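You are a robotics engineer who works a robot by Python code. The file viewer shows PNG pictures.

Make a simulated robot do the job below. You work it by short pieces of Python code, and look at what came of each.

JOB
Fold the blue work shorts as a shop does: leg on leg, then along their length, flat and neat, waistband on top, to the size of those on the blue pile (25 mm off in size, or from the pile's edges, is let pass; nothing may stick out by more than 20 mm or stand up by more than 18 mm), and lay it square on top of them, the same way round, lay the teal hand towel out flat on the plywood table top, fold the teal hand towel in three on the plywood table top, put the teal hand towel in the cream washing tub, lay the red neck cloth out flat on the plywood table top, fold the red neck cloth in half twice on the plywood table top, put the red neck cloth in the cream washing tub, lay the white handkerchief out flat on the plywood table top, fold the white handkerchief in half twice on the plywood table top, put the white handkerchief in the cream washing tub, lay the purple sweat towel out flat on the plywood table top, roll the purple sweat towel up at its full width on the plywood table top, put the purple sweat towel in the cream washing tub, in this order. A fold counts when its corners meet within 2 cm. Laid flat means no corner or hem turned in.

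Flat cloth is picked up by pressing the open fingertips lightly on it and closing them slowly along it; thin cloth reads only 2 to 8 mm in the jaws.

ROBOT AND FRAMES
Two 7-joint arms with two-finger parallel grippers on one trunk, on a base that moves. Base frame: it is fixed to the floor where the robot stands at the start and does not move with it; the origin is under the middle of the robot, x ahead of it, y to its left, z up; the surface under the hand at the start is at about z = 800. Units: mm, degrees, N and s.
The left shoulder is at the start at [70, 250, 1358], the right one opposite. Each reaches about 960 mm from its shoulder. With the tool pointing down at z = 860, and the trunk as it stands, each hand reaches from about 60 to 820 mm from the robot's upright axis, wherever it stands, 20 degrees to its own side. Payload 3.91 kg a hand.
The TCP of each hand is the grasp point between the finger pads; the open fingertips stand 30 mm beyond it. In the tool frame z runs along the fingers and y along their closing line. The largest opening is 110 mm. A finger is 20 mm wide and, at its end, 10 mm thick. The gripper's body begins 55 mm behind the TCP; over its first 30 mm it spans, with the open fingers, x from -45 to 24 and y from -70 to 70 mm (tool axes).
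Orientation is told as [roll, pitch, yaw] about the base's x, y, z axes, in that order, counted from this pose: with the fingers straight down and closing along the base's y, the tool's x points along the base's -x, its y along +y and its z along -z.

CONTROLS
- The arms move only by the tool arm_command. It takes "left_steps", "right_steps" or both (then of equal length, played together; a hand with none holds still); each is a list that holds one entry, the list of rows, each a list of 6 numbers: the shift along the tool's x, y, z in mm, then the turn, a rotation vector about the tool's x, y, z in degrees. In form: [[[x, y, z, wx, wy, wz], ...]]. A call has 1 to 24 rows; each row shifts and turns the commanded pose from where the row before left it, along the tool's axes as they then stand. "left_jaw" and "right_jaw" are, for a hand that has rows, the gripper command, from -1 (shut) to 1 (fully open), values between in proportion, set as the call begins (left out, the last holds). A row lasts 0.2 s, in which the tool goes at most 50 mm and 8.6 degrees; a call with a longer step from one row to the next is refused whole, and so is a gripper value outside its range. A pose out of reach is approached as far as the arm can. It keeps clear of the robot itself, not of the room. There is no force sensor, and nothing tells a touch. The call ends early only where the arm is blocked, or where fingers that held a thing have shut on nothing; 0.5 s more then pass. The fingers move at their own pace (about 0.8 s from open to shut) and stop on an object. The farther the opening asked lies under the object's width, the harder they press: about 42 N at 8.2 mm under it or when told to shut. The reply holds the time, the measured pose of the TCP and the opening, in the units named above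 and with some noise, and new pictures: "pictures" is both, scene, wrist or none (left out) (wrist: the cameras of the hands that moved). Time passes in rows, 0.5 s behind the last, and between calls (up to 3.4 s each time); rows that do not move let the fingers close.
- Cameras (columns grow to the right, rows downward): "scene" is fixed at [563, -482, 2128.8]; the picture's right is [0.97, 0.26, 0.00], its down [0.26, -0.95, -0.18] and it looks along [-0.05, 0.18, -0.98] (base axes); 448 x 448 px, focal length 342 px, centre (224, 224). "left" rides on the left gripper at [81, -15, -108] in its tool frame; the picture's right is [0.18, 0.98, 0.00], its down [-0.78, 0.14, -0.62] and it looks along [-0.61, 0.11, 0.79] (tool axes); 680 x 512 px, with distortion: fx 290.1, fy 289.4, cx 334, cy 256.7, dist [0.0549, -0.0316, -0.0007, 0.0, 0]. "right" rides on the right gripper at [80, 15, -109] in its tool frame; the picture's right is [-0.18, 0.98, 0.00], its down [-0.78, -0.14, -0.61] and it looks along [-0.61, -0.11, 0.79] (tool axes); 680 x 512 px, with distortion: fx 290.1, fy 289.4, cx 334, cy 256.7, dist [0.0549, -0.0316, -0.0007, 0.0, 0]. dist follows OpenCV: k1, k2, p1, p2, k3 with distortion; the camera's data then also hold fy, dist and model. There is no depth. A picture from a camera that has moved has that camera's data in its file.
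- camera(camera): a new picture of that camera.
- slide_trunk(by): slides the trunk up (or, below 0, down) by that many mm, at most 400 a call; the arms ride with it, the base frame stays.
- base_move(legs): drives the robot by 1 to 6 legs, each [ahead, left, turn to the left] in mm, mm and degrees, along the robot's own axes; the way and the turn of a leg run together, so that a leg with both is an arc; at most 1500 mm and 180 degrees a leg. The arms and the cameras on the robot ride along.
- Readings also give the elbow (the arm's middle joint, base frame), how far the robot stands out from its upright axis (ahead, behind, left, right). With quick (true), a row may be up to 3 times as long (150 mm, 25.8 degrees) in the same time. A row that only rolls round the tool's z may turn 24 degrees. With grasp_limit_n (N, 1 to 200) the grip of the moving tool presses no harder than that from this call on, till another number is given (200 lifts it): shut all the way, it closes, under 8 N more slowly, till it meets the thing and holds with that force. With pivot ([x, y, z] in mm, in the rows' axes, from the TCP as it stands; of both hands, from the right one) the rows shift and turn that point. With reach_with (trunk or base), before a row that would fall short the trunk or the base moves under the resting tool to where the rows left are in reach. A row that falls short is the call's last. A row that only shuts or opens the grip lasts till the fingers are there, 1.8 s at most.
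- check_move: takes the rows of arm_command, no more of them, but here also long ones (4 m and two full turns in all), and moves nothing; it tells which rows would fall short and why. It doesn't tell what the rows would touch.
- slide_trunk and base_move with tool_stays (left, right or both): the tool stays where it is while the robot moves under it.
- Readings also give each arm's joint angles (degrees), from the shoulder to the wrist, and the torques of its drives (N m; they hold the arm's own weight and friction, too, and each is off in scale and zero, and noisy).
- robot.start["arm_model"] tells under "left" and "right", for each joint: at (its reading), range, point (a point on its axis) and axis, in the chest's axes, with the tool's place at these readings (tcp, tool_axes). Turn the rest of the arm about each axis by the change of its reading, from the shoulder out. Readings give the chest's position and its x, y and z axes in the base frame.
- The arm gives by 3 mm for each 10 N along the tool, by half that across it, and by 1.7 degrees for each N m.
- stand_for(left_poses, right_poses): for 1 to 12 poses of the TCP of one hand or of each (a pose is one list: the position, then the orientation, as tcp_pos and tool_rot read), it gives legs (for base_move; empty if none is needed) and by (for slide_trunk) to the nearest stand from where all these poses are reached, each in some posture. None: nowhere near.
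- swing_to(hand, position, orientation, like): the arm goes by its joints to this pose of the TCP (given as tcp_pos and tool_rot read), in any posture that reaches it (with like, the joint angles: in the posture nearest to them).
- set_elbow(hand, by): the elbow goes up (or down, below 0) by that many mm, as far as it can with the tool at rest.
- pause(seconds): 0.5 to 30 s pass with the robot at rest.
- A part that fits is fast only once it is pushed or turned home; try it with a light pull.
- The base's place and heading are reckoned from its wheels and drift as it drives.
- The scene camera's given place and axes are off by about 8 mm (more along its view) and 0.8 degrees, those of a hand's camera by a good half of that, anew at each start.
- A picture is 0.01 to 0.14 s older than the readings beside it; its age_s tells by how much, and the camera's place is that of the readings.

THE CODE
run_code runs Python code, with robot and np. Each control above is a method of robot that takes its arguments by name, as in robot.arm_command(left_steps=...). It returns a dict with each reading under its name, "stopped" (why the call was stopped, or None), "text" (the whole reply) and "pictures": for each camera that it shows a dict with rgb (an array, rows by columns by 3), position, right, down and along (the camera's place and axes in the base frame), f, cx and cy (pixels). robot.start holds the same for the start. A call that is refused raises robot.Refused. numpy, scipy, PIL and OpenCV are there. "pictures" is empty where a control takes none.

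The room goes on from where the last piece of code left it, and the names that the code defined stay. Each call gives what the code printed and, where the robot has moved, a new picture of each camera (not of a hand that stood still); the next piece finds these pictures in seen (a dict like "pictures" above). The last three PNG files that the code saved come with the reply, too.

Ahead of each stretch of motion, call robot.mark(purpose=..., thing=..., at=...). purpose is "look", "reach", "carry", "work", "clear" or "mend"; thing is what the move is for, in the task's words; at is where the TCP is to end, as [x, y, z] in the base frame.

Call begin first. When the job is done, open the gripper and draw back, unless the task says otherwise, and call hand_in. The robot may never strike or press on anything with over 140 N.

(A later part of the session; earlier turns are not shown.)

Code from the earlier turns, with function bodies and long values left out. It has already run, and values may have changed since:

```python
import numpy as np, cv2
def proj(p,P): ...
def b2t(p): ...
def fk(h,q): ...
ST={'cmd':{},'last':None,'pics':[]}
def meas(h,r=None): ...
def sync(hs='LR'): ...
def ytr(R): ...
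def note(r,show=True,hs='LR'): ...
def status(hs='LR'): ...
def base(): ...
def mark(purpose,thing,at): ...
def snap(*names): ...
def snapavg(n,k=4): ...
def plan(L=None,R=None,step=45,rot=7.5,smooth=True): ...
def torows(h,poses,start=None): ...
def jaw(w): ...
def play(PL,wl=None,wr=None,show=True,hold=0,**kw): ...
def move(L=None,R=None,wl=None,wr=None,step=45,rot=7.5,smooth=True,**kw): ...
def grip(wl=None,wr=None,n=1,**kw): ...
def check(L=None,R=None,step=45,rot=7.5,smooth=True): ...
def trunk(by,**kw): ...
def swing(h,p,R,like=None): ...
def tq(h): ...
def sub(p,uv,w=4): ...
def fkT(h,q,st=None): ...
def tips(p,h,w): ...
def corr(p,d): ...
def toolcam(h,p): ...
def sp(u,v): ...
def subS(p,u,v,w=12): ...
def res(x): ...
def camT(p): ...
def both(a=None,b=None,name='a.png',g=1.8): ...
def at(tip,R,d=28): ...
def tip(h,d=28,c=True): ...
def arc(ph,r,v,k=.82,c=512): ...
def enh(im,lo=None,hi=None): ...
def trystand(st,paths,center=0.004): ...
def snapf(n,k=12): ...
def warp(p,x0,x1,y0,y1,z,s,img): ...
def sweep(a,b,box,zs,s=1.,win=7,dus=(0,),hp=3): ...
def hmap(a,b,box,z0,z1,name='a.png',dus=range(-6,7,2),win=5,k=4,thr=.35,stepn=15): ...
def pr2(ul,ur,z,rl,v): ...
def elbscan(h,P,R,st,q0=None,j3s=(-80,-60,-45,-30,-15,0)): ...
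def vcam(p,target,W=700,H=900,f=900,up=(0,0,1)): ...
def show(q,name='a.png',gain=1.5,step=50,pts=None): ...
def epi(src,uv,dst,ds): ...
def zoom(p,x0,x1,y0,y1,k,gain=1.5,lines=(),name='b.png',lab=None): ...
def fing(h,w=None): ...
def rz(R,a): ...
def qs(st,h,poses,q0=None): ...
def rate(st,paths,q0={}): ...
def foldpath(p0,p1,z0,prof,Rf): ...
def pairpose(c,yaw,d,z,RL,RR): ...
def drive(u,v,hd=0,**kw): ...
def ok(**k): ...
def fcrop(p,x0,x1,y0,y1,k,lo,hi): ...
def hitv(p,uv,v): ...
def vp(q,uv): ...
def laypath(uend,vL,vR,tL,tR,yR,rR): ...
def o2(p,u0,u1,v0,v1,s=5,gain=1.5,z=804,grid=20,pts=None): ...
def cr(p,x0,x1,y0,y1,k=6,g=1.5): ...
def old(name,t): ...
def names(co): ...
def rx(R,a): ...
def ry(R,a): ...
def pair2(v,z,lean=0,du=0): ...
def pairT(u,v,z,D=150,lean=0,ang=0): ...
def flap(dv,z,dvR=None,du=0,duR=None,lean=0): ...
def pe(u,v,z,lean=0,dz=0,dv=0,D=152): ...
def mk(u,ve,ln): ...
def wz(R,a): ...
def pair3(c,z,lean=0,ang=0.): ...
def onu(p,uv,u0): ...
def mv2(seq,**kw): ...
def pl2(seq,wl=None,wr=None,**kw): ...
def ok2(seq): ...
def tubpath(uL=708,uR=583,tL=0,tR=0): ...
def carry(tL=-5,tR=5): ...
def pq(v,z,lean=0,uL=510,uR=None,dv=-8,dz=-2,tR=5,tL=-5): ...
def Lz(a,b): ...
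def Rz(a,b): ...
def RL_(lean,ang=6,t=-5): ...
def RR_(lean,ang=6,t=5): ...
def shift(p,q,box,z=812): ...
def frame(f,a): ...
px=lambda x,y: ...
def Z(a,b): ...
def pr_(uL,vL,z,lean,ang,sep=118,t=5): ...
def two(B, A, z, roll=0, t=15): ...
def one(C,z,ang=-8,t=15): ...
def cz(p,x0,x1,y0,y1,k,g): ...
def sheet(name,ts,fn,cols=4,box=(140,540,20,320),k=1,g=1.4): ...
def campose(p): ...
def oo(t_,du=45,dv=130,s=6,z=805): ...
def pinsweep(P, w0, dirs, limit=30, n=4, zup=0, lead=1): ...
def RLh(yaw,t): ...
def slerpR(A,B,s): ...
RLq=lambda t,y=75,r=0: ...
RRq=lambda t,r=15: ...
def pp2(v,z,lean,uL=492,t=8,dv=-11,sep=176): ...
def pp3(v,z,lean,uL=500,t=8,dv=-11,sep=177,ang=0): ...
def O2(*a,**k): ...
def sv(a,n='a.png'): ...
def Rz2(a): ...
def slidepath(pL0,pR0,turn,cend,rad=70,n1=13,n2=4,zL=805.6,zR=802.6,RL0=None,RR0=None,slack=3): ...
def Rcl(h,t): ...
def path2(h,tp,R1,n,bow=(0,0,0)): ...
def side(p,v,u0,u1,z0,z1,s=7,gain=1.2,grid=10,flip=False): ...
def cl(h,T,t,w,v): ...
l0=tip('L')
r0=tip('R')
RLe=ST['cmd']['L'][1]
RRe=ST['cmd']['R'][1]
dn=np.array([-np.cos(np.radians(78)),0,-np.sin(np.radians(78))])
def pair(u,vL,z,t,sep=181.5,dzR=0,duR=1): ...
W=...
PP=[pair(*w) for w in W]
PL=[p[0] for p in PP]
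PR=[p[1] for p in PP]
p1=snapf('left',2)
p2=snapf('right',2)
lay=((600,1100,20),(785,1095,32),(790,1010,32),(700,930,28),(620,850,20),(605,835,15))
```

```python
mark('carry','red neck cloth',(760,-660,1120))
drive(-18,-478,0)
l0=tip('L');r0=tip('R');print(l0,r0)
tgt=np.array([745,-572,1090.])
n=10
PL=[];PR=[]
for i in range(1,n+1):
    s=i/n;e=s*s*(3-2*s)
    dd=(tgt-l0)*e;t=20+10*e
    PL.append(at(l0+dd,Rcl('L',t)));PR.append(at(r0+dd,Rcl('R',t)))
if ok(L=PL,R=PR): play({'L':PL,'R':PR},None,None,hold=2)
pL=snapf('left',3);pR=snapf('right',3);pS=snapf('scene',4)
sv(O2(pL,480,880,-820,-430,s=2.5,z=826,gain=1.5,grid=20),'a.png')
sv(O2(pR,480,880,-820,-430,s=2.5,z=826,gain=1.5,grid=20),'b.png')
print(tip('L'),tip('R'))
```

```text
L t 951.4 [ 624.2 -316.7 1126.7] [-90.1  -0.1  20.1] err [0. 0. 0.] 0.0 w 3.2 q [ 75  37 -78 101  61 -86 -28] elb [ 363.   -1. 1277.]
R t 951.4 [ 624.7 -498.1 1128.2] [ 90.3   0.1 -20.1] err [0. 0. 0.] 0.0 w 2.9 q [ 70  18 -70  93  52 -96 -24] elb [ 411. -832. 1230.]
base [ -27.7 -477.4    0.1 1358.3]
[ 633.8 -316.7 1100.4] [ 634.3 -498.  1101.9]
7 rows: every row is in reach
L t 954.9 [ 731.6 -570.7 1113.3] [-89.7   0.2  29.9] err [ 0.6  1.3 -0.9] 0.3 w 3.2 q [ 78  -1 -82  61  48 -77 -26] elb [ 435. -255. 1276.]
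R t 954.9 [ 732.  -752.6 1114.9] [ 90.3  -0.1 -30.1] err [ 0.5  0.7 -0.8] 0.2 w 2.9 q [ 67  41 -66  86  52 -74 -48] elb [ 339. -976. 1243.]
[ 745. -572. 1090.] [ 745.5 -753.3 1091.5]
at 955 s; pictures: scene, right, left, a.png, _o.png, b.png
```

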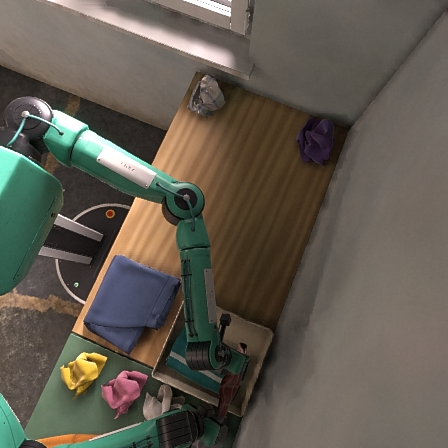

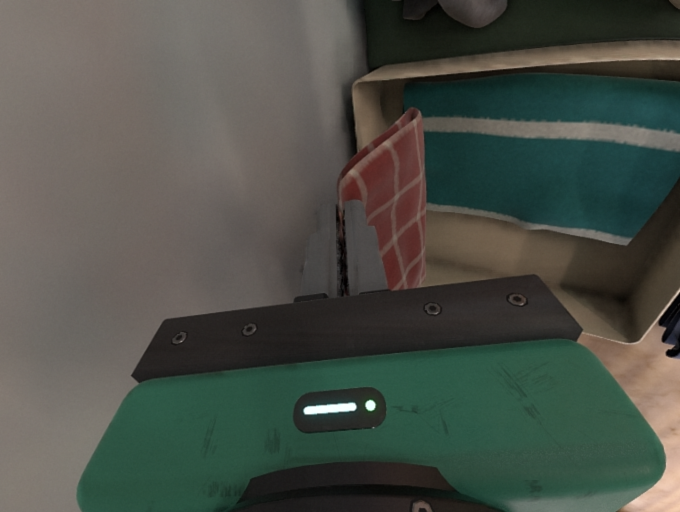

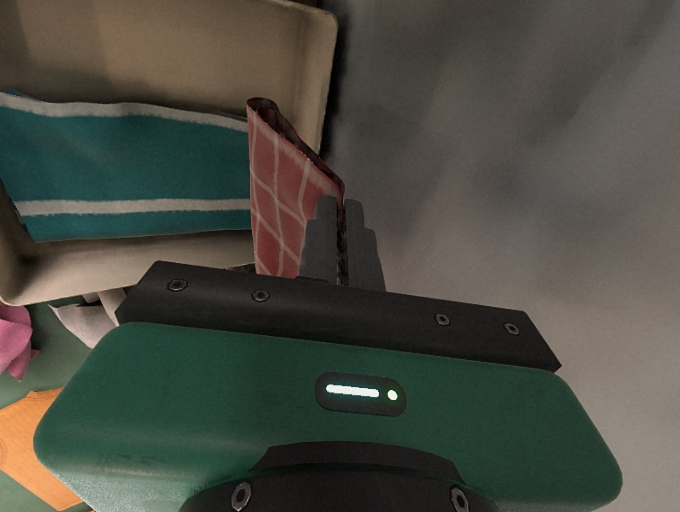

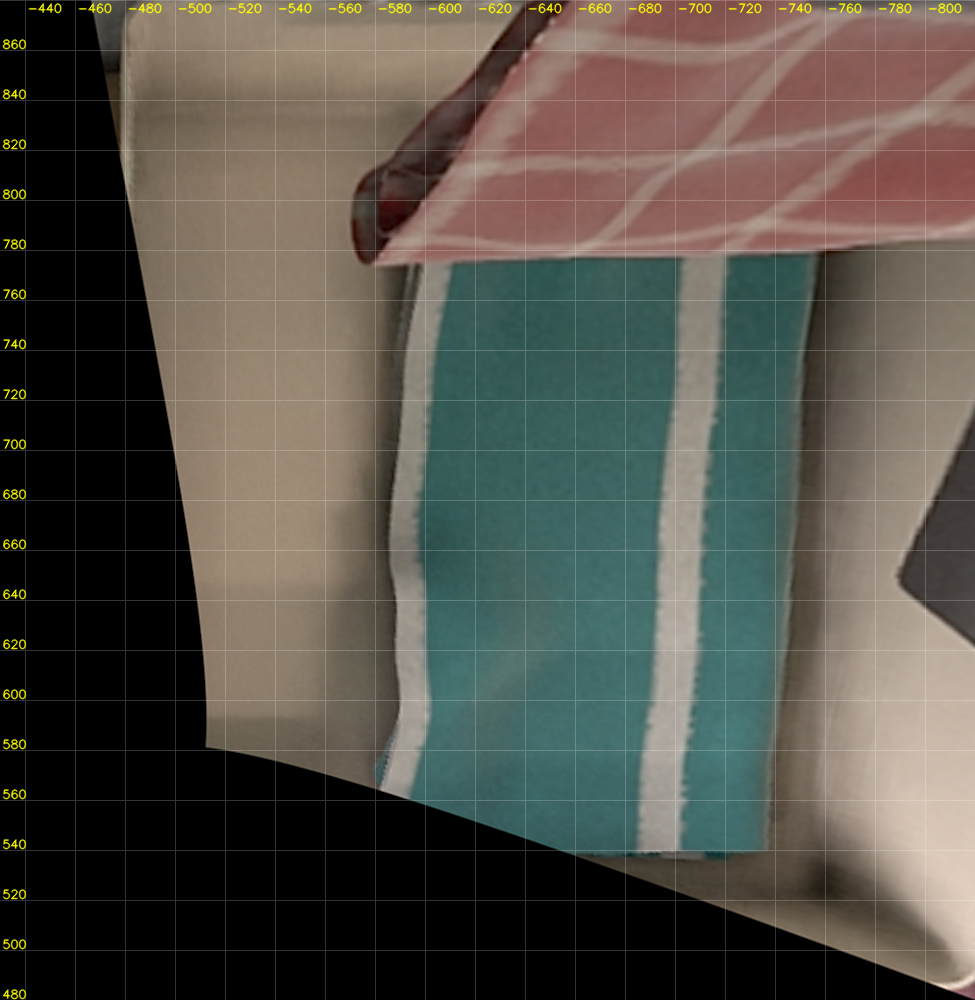

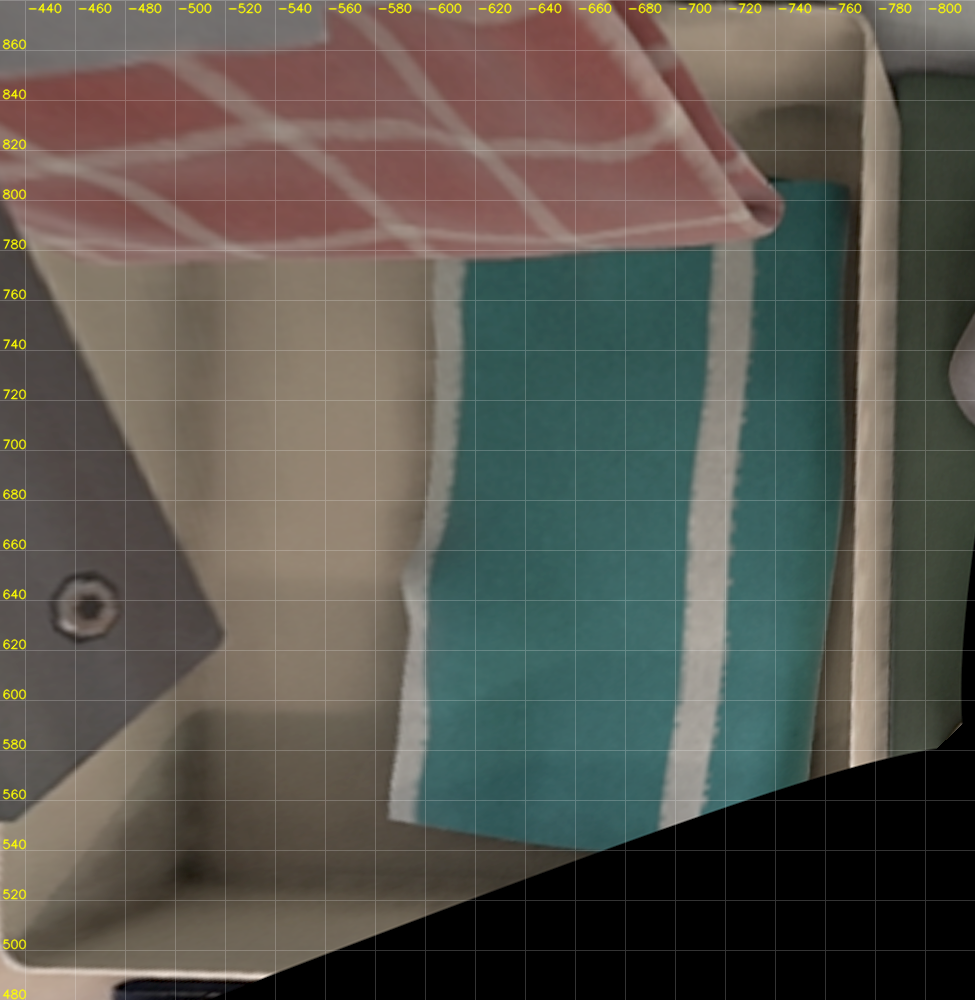

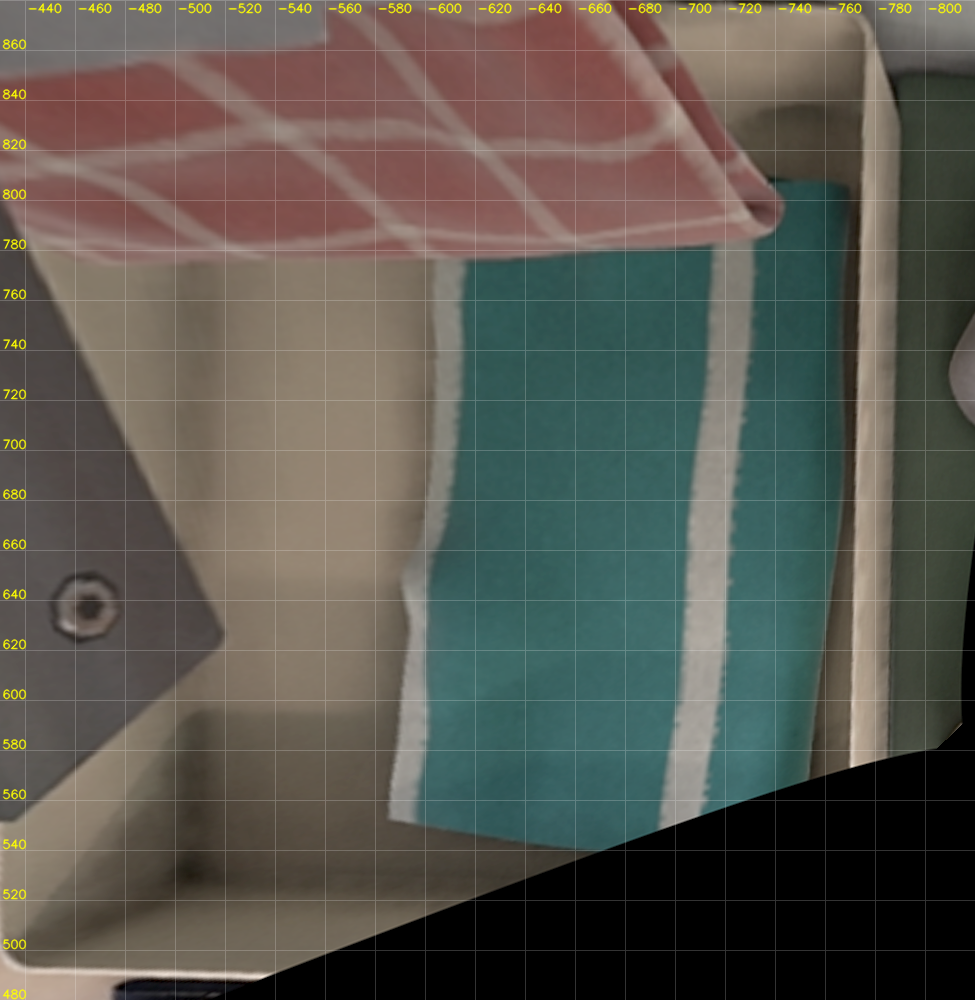

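```python
W=[(755,-576,1070,30),(766,-579,1045,30),(770,-580,1024,30),(765,-580,1009,30),(752,-580,1000,30),(735,-580,989,30),(716,-580,973,29),(695,-580,952,28),(674,-580,929,26),(654,-580,906,24),(636,-580,884,21),(621,-580,866,18),(608,-580,851,16),(598,-580,842,14),(592,-580,838,14)]
PP=[pair(*w,dzR=1,duR=.5) for w in W];PL=[p[0] for p in PP];PR=[p[1] for p in PP]
if ok(L=PL,R=PR):
    mark('carry','red neck cloth',PL[-1][0])
    play({'L':PL[:9],'R':PR[:9]},None,None)
    p1=snapf('left',2);p2=snapf('right',2)
    sv(np.hstack([cr(p1,180,520,40,300,2,2.0),cr(p2,170,510,40,300,2,2.0)]),'b.png')
```

```text
8 rows: every row is in reach
L t 957.3 [ 661.6 -579.3  953.2] [-89.9   0.1  26.1] err [-0.2  0.7 -1. ] 0.2 w 2.9 q [ 65  -1 -88  64  41 -71 -18] elb [ 407. -253. 1191.]
R t 957.3 [ 662.3 -761.   953.5] [ 90.2  -0.  -25.9] err [ 0.1  0.5 -1.7] 0.2 w 2.9 q [ 52  44 -69  89  45 -64 -43] elb [ 290. -991. 1180.]
at 958 s; pictures: scene, right, left, b.png
```

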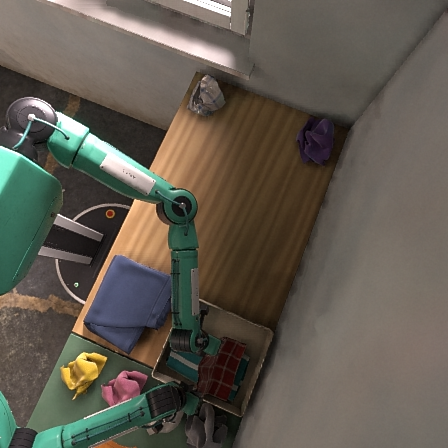

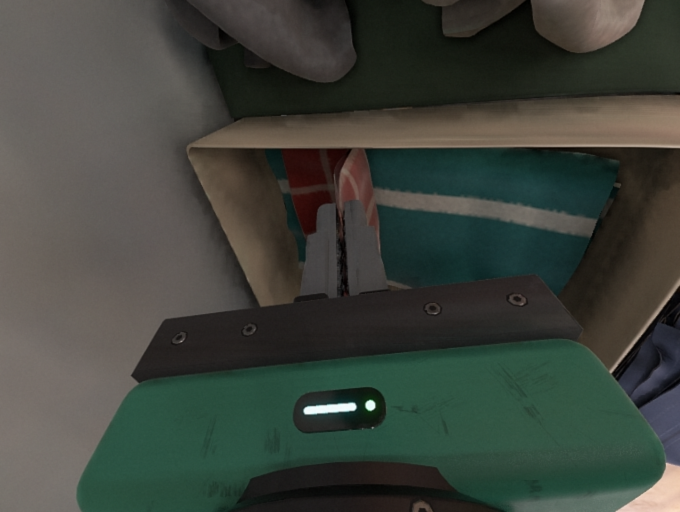

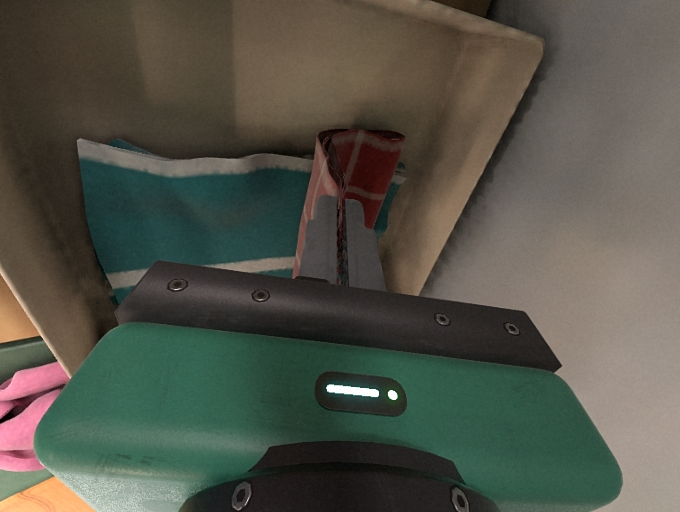

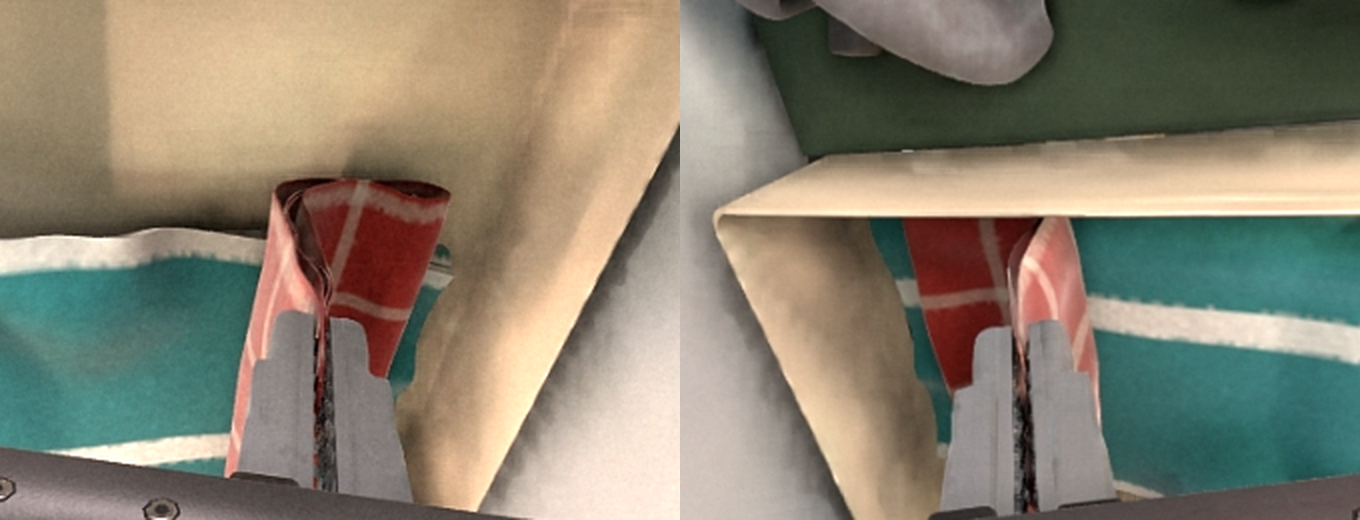

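```python
if ok(L=PL[9:],R=PR[9:]):
    play({'L':PL[9:],'R':PR[9:]},None,None)
    p1=snapf('left',3);p2=snapf('right',3)
    sv(np.hstack([cr(p1,180,640,40,300,2,2.0),cr(p2,60,520,40,300,2,2.0)]),'b.png')
```

```text
3 rows: every row is in reach
L t 959.4 [ 585.  -579.1  864.7] [-89.8   0.2  14.1] err [-0.2  0.9 -0.5] 0.2 w 3.2 q [ 58  -1 -89  64  46 -72 -19] elb [ 381. -252. 1144.]
R t 959.4 [ 585.5 -760.9  864.5] [ 90.    0.2 -13.8] err [-0.2  0.6 -1.7] 0.3 w 3.2 q [ 46  44 -73  89  49 -65 -42] elb [ 268. -993. 1156.]
at 959 s; pictures: scene, right, left, b.png
```

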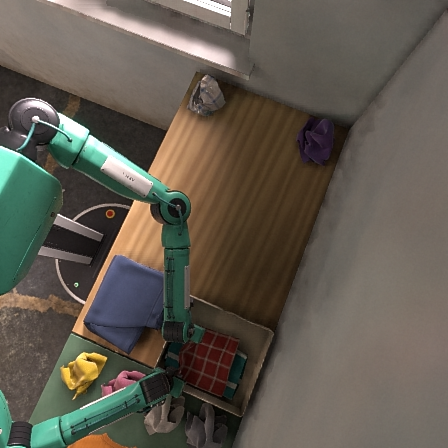

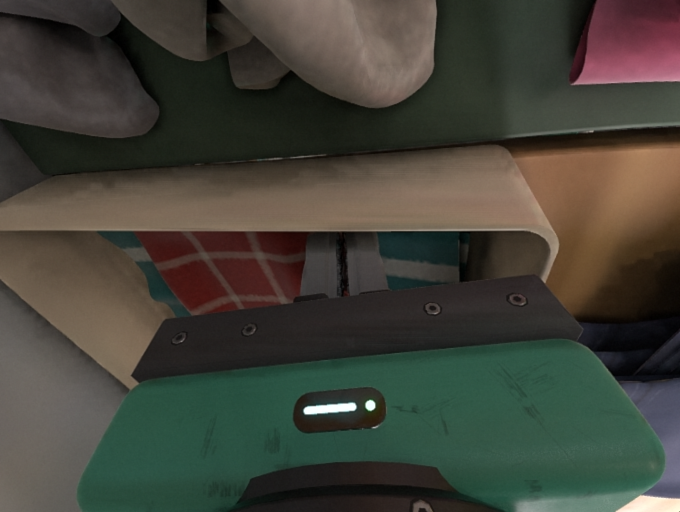

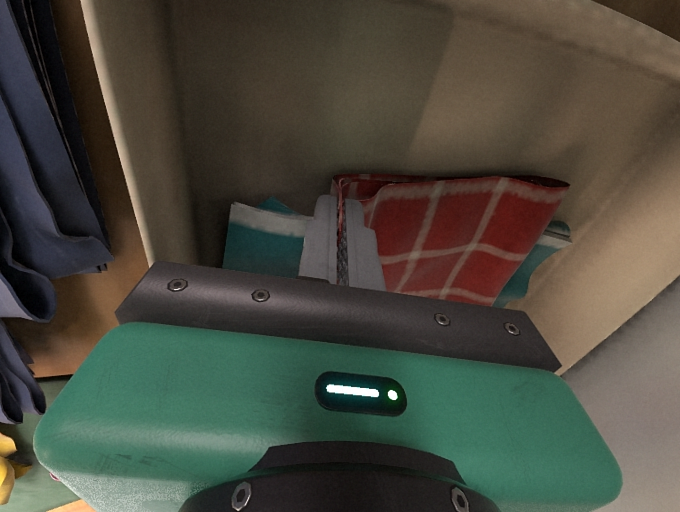

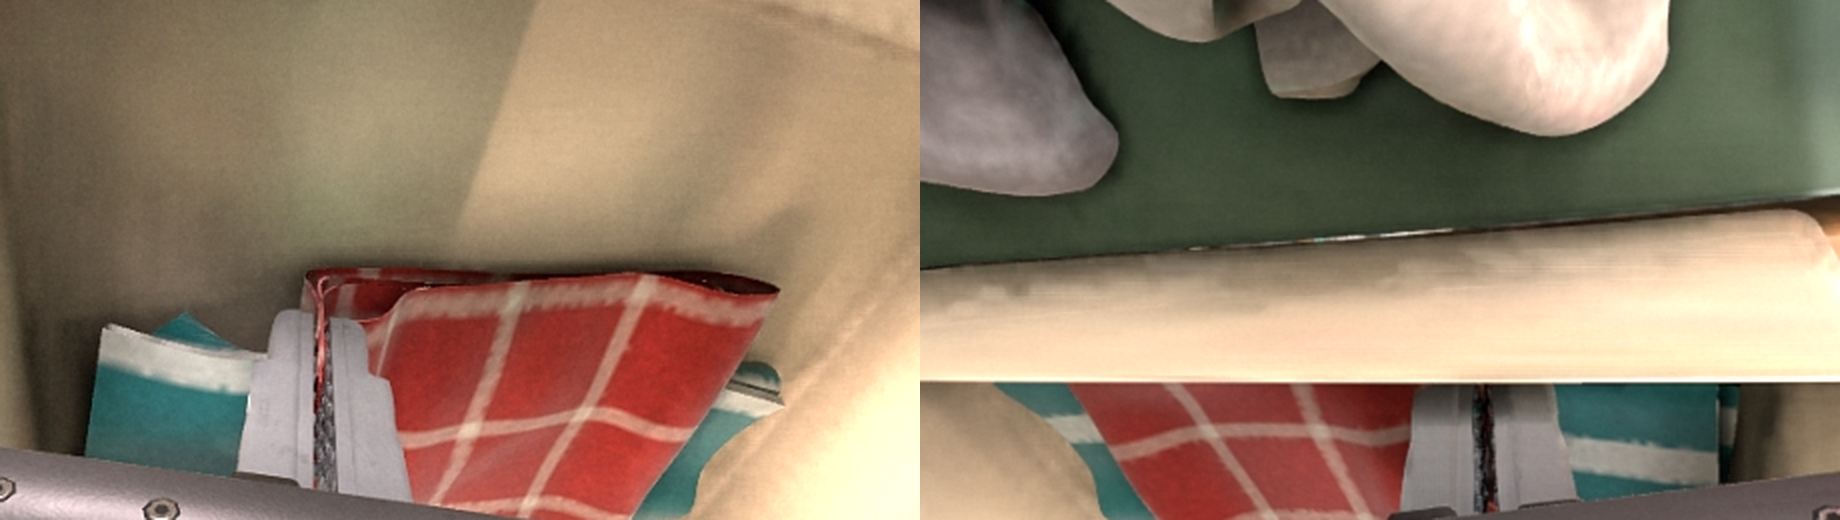

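```python
sv(O2(p1,520,840,-700,-520,s=4,z=824,gain=1.9,grid=20),'a.png')
sv(cr(p1,290,430,150,260,8,2.6),'b.png')
```

```text
at 959 s; pictures: _o.png, a.png, b.png
```

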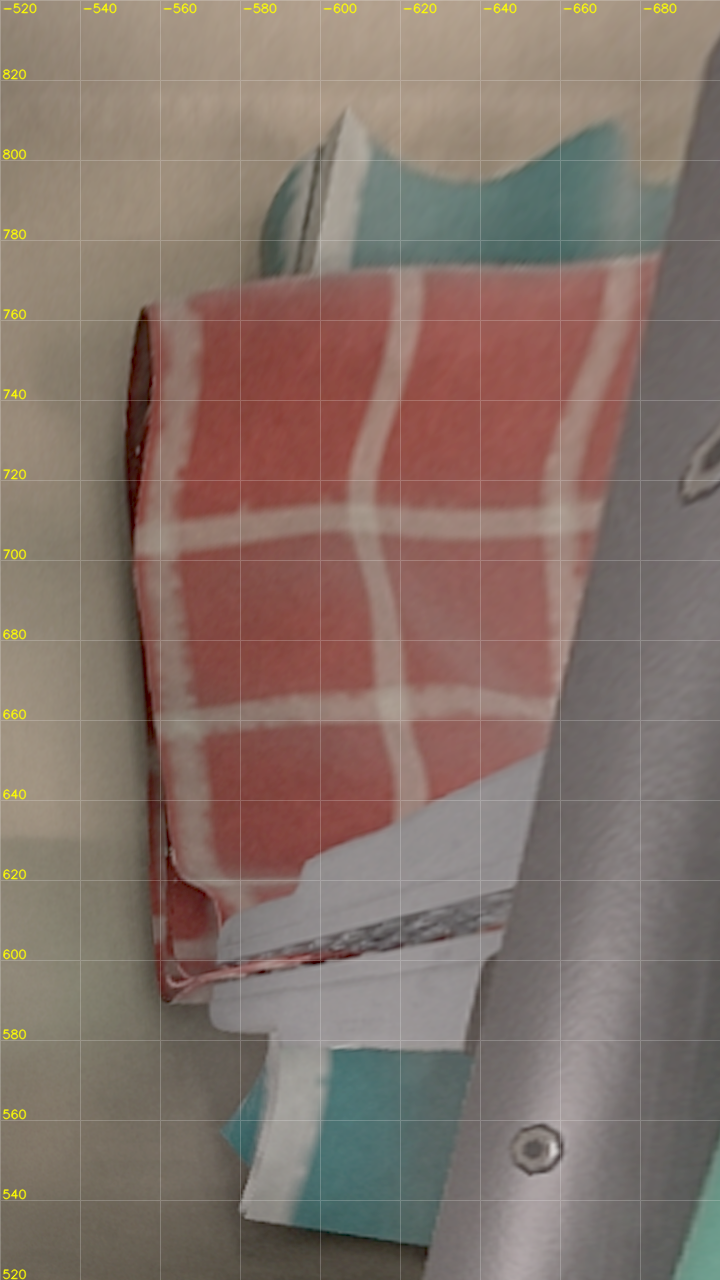

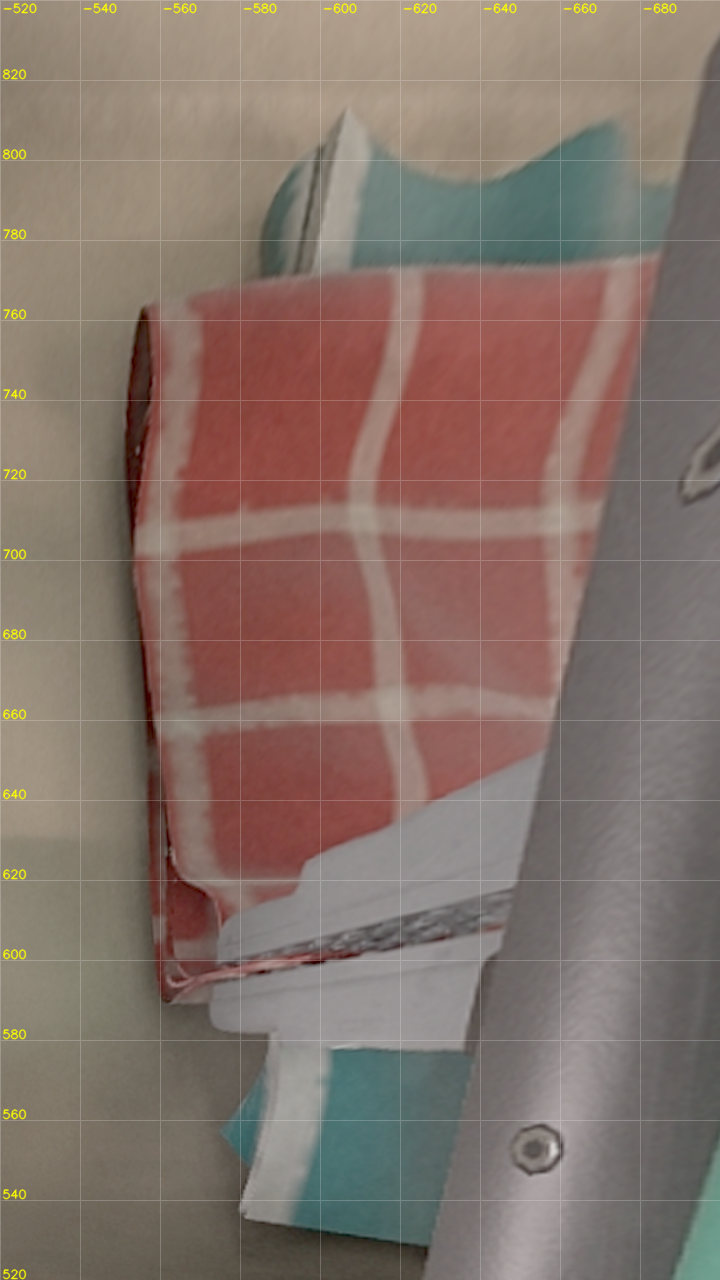

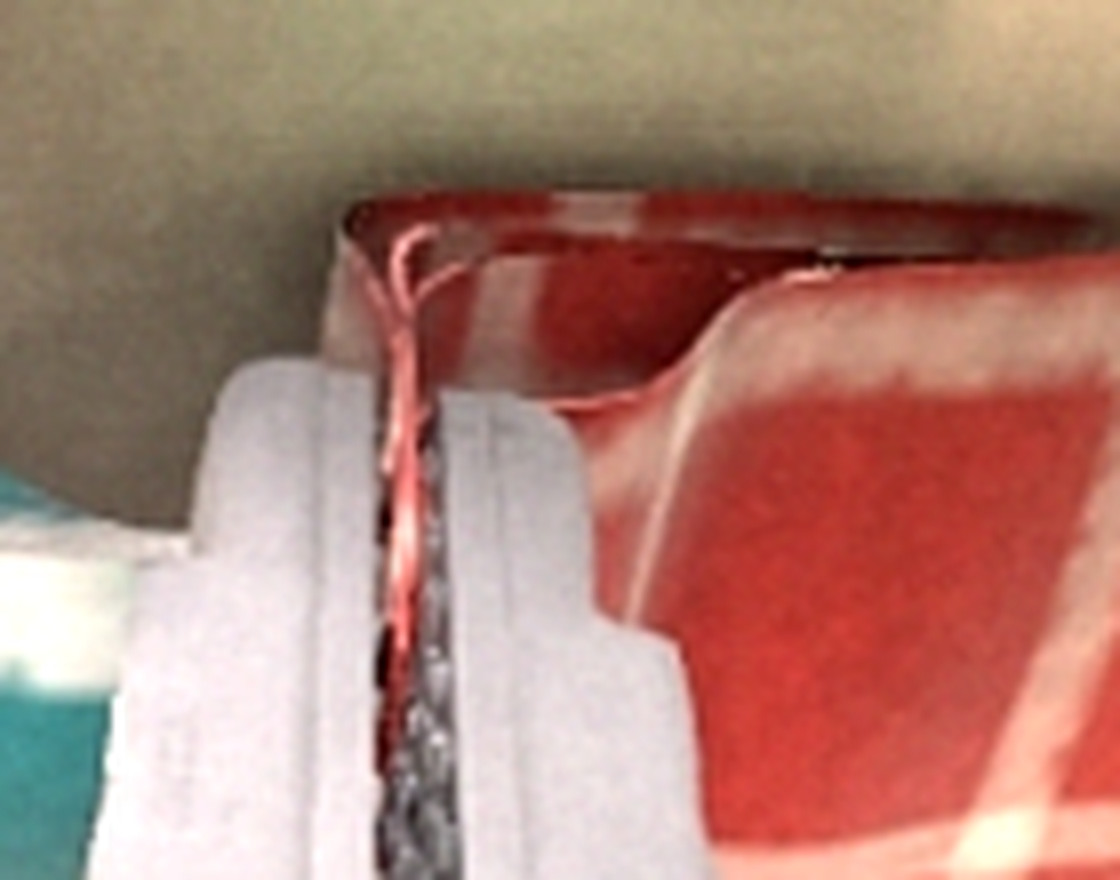

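```python
W=[(586,-580,839,14),(581,-580,840,14)]
PP=[pair(*w,dzR=1,duR=.5) for w in W];PL=[p[0] for p in PP];PR=[p[1] for p in PP]
W2=[(581,-580,841,14),(580,-580,846,14),(577,-580,858,14),(573,-580,876,14),(574,-580,900,13),(584,-582,925,11),(598,-584,945,10)]
PP=[pair(*w,dzR=1,duR=.5) for w in W2];QL=[p[0] for p in PP];QR=[p[1] for p in PP]
if ok(L=PL+QL,R=PR+QR):
    play({'L':PL,'R':PR},None,None)
    mark('clear','red neck cloth',QL[-1][0])
    play({'L':QL,'R':QR},26,26,hold=2)
    p1=snapf('left',8);p2=snapf('right',8)
    sv(O2(p1,510,830,-790,-520,s=3.5,z=824,gain=1.9,grid=20),'a.png')
    sv(O2(p2,510,830,-790,-520,s=3.5,z=828,gain=1.9,grid=20),'b.png')
```

```text
3 rows: every row is in reach
L t 960.3 [ 574.4 -579.2  867.2] [-89.8   0.2  14.2] err [0.2 0.8 0. ] 0.3 w 3.2 q [ 57   0 -90  66  45 -73 -17] elb [ 381. -247. 1143.]
R t 960.3 [ 574.9 -761.   867.1] [ 90.1   0.1 -13.9] err [ 0.2  0.5 -1.1] 0.2 w 3.2 q [ 46  46 -73  91  48 -66 -41] elb [ 262. -999. 1158.]
L t 962.5 [ 592.2 -583.7  972.5] [-89.9   0.1  10.1] err [-1.   0.3 -0.1] 0.2 w 26.2 q [ 65   0 -84  71  55 -83 -20] elb [ 407. -243. 1191.]
R t 962.5 [ 592.9 -764.8  972.2] [ 90.    0.2 -10. ] err [-0.7  0.7 -1.4] 0.2 w 26.2 q [ 54  48 -69  96  58 -78 -44] elb [  280. -1010.  1198.]
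at 963 s; pictures: scene, right, left, a.png, _o.png, b.png
```

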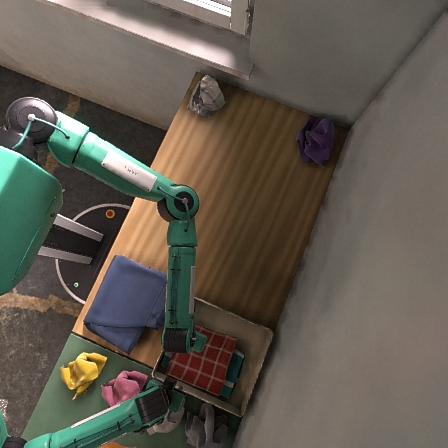

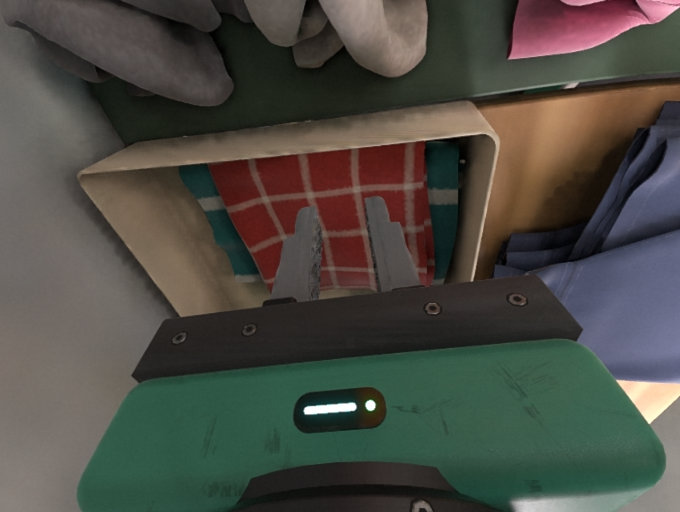

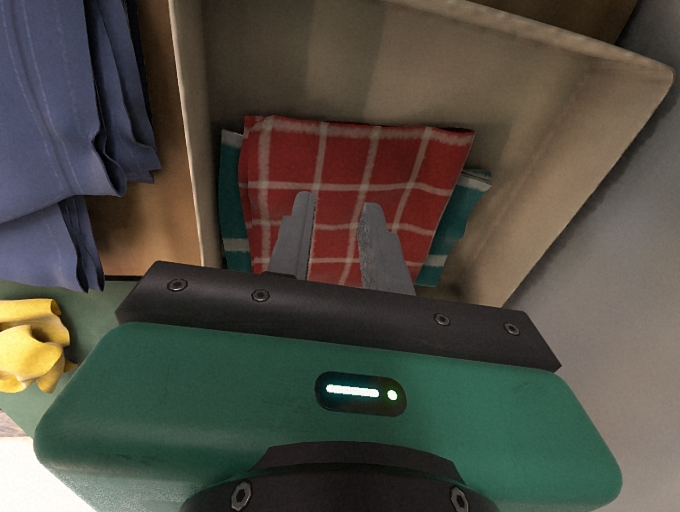

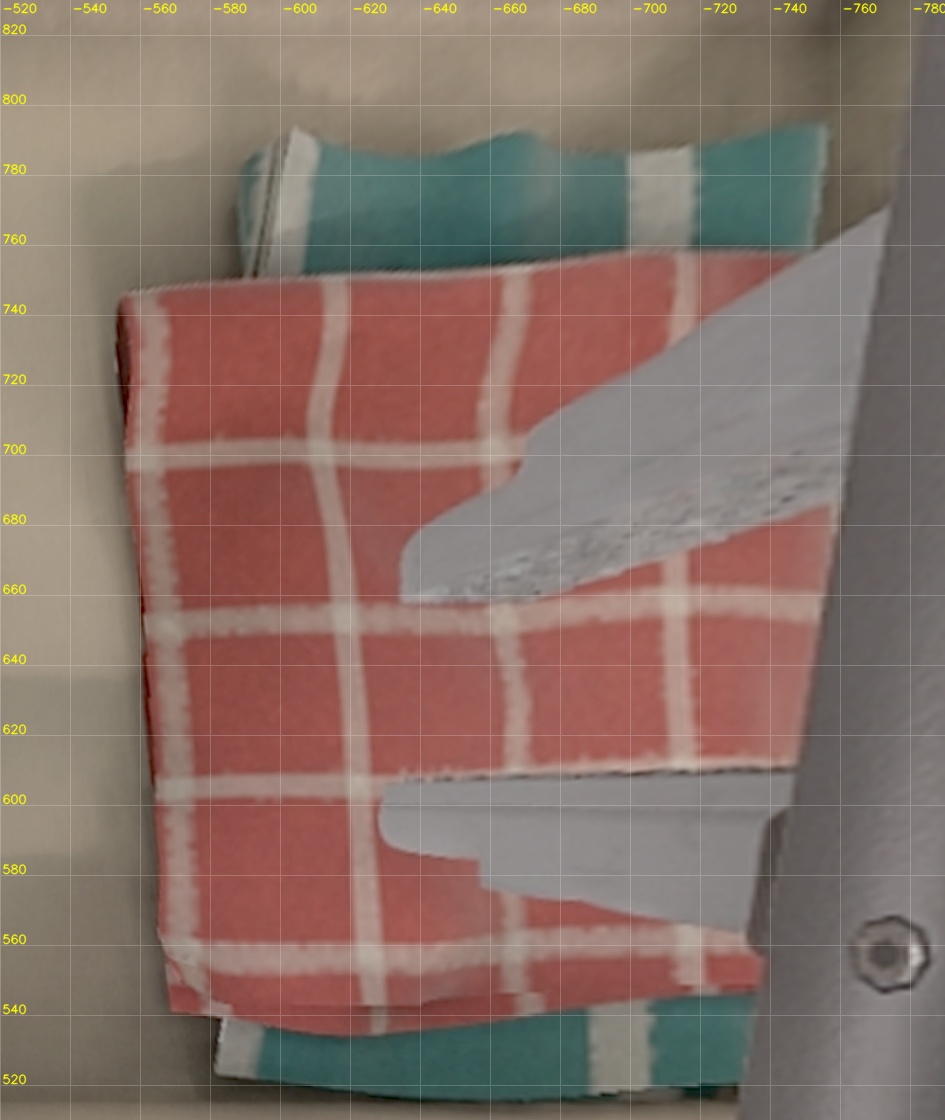

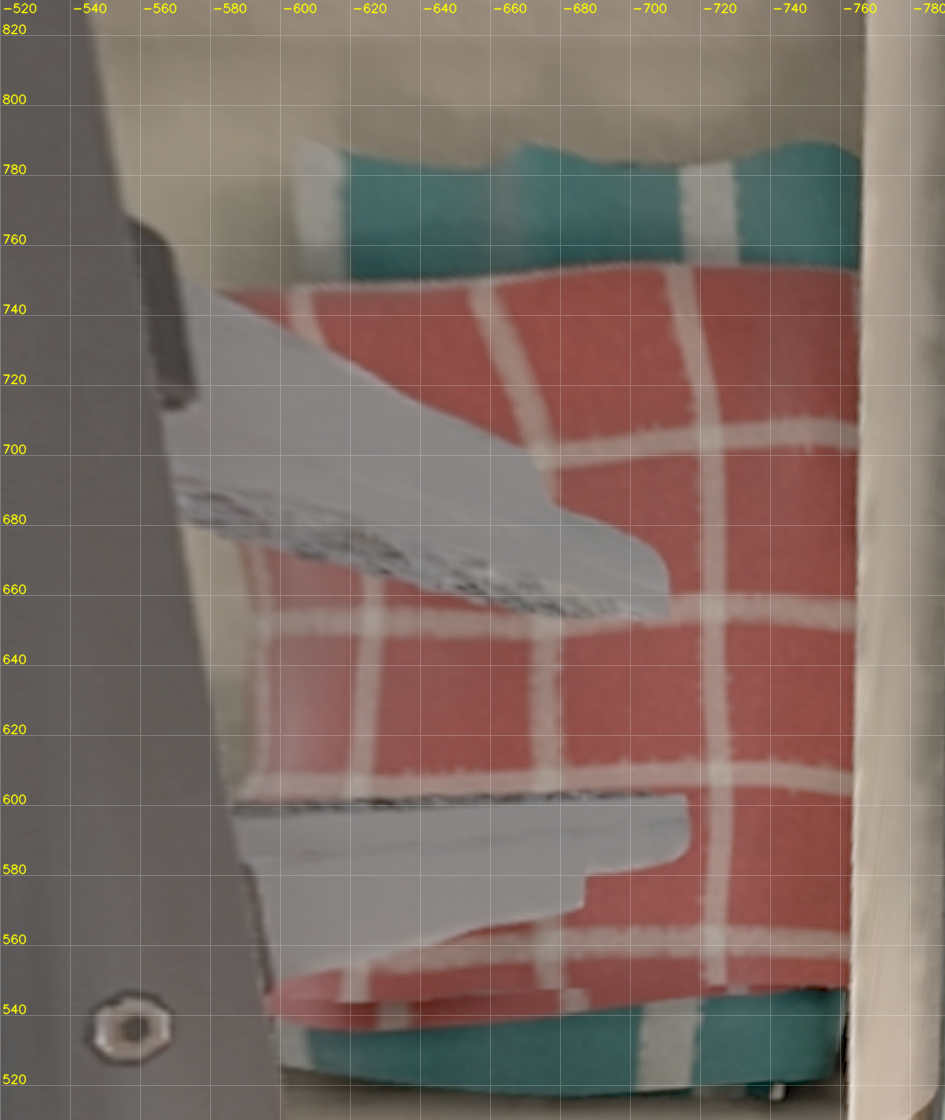

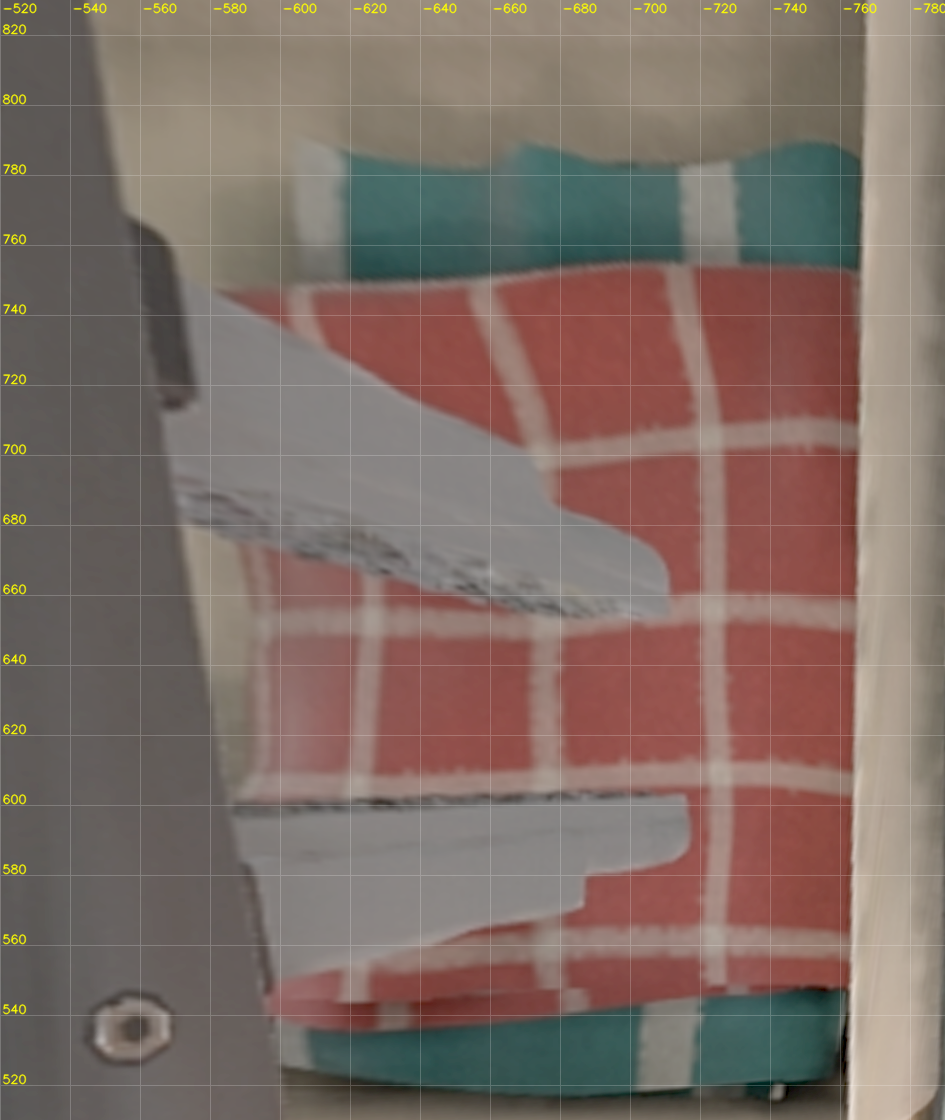

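```python
pLa=p1;pRa=p2
sv(cr(p1,215,305,95,175,12,2.6),'a.png');sv(cr(p2,395,485,125,300,6,2.8),'b.png');print(p1['position'],p2['position'])
```

```text
[ 556.8 -502.  1082.1] [ 563.4 -847.2 1081.8]
at 963 s; pictures: a.png, b.png
```

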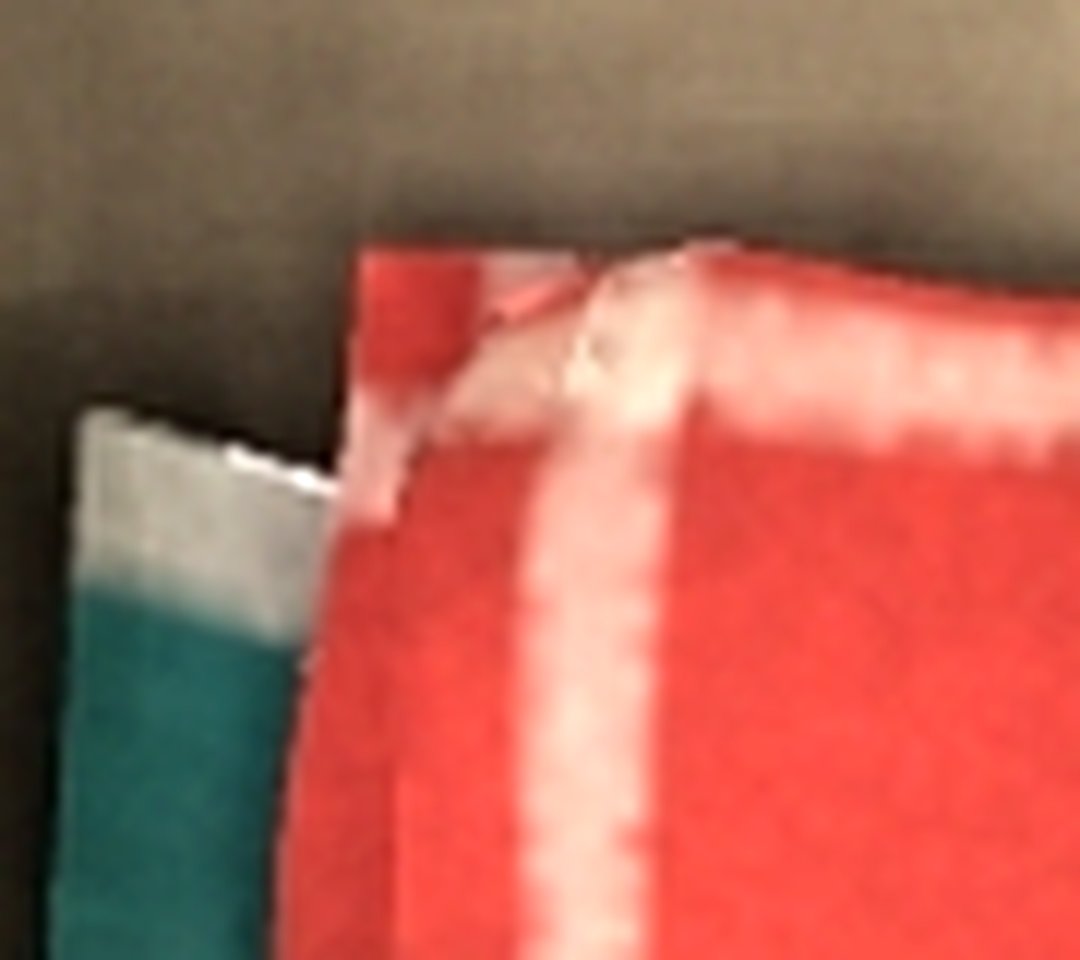

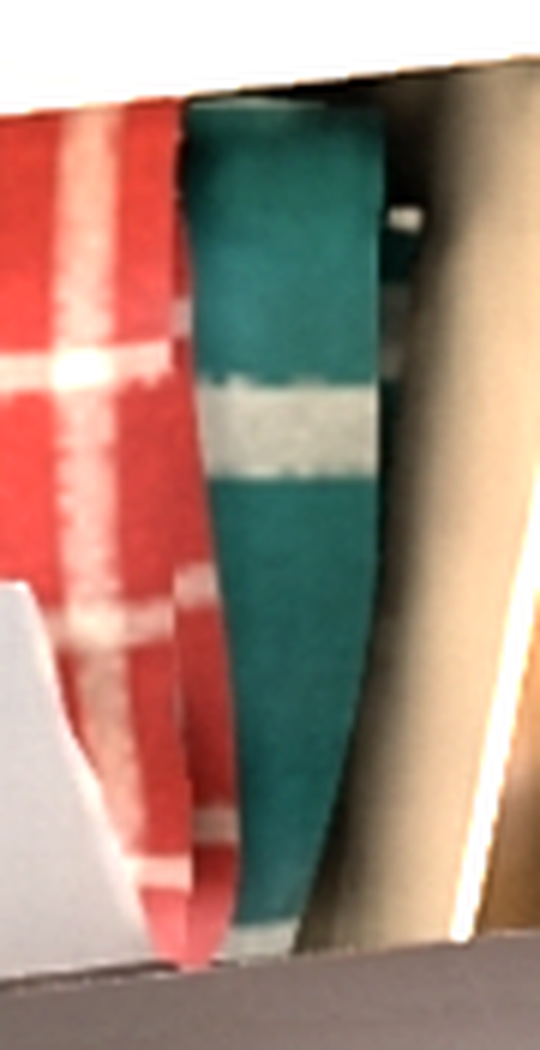

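```python
RLv=rx(Rcl('L',8),-22)
PL=path2('L',(560,-470,950),RLv,6,(0,0,10));PR=path2('R',(540,-720,990),Rcl('R',10),6)
if ok(L=PL,R=PR):
    mark('clear','red neck cloth',PL[-1][0])
    play({'L':PL,'R':PR},None,None,hold=1)
p1=snapf('left',10);p2=snapf('right',8)
c=proj(p1,np.array([545,-572,825.]));print(c,p1['position'])
x,y=int(c[0]),int(c[1])
sv(cr(p1,x-45,x+45,y-40,y+40,12,2.6),'a.png');print(x-45,y-40)
c=proj(p2,np.array([545,-770,828.]));x,y=int(c[0]),int(c[1])
sv(cr(p2,x-60,x+60,y-40,y+60,9,2.6),'b.png');print(x-60,y-40)
```

```text
4 rows: every row is in reach
L t 964.4 [ 556.2 -458.8  975.5] [-86.9  22.1   7.4] err [ 0.1  0.8 -0.2] 0.1 w 26.2 q [ 56  27 -75  96  62 -68 -25] elb [ 348.  -62. 1158.]
R t 964.4 [ 535.3 -719.9 1016.1] [ 89.9   0.2 -10.1] err [ 0.2  0.1 -1.5] 0.2 w 26.2 q [ 55  49 -70 110  58 -85 -33] elb [  278. -1019.  1208.]
[294.  179.1] [ 524.6 -341.9 1048.8]
248 139
296 29
at 964 s; pictures: scene, right, left, a.png, b.png
```

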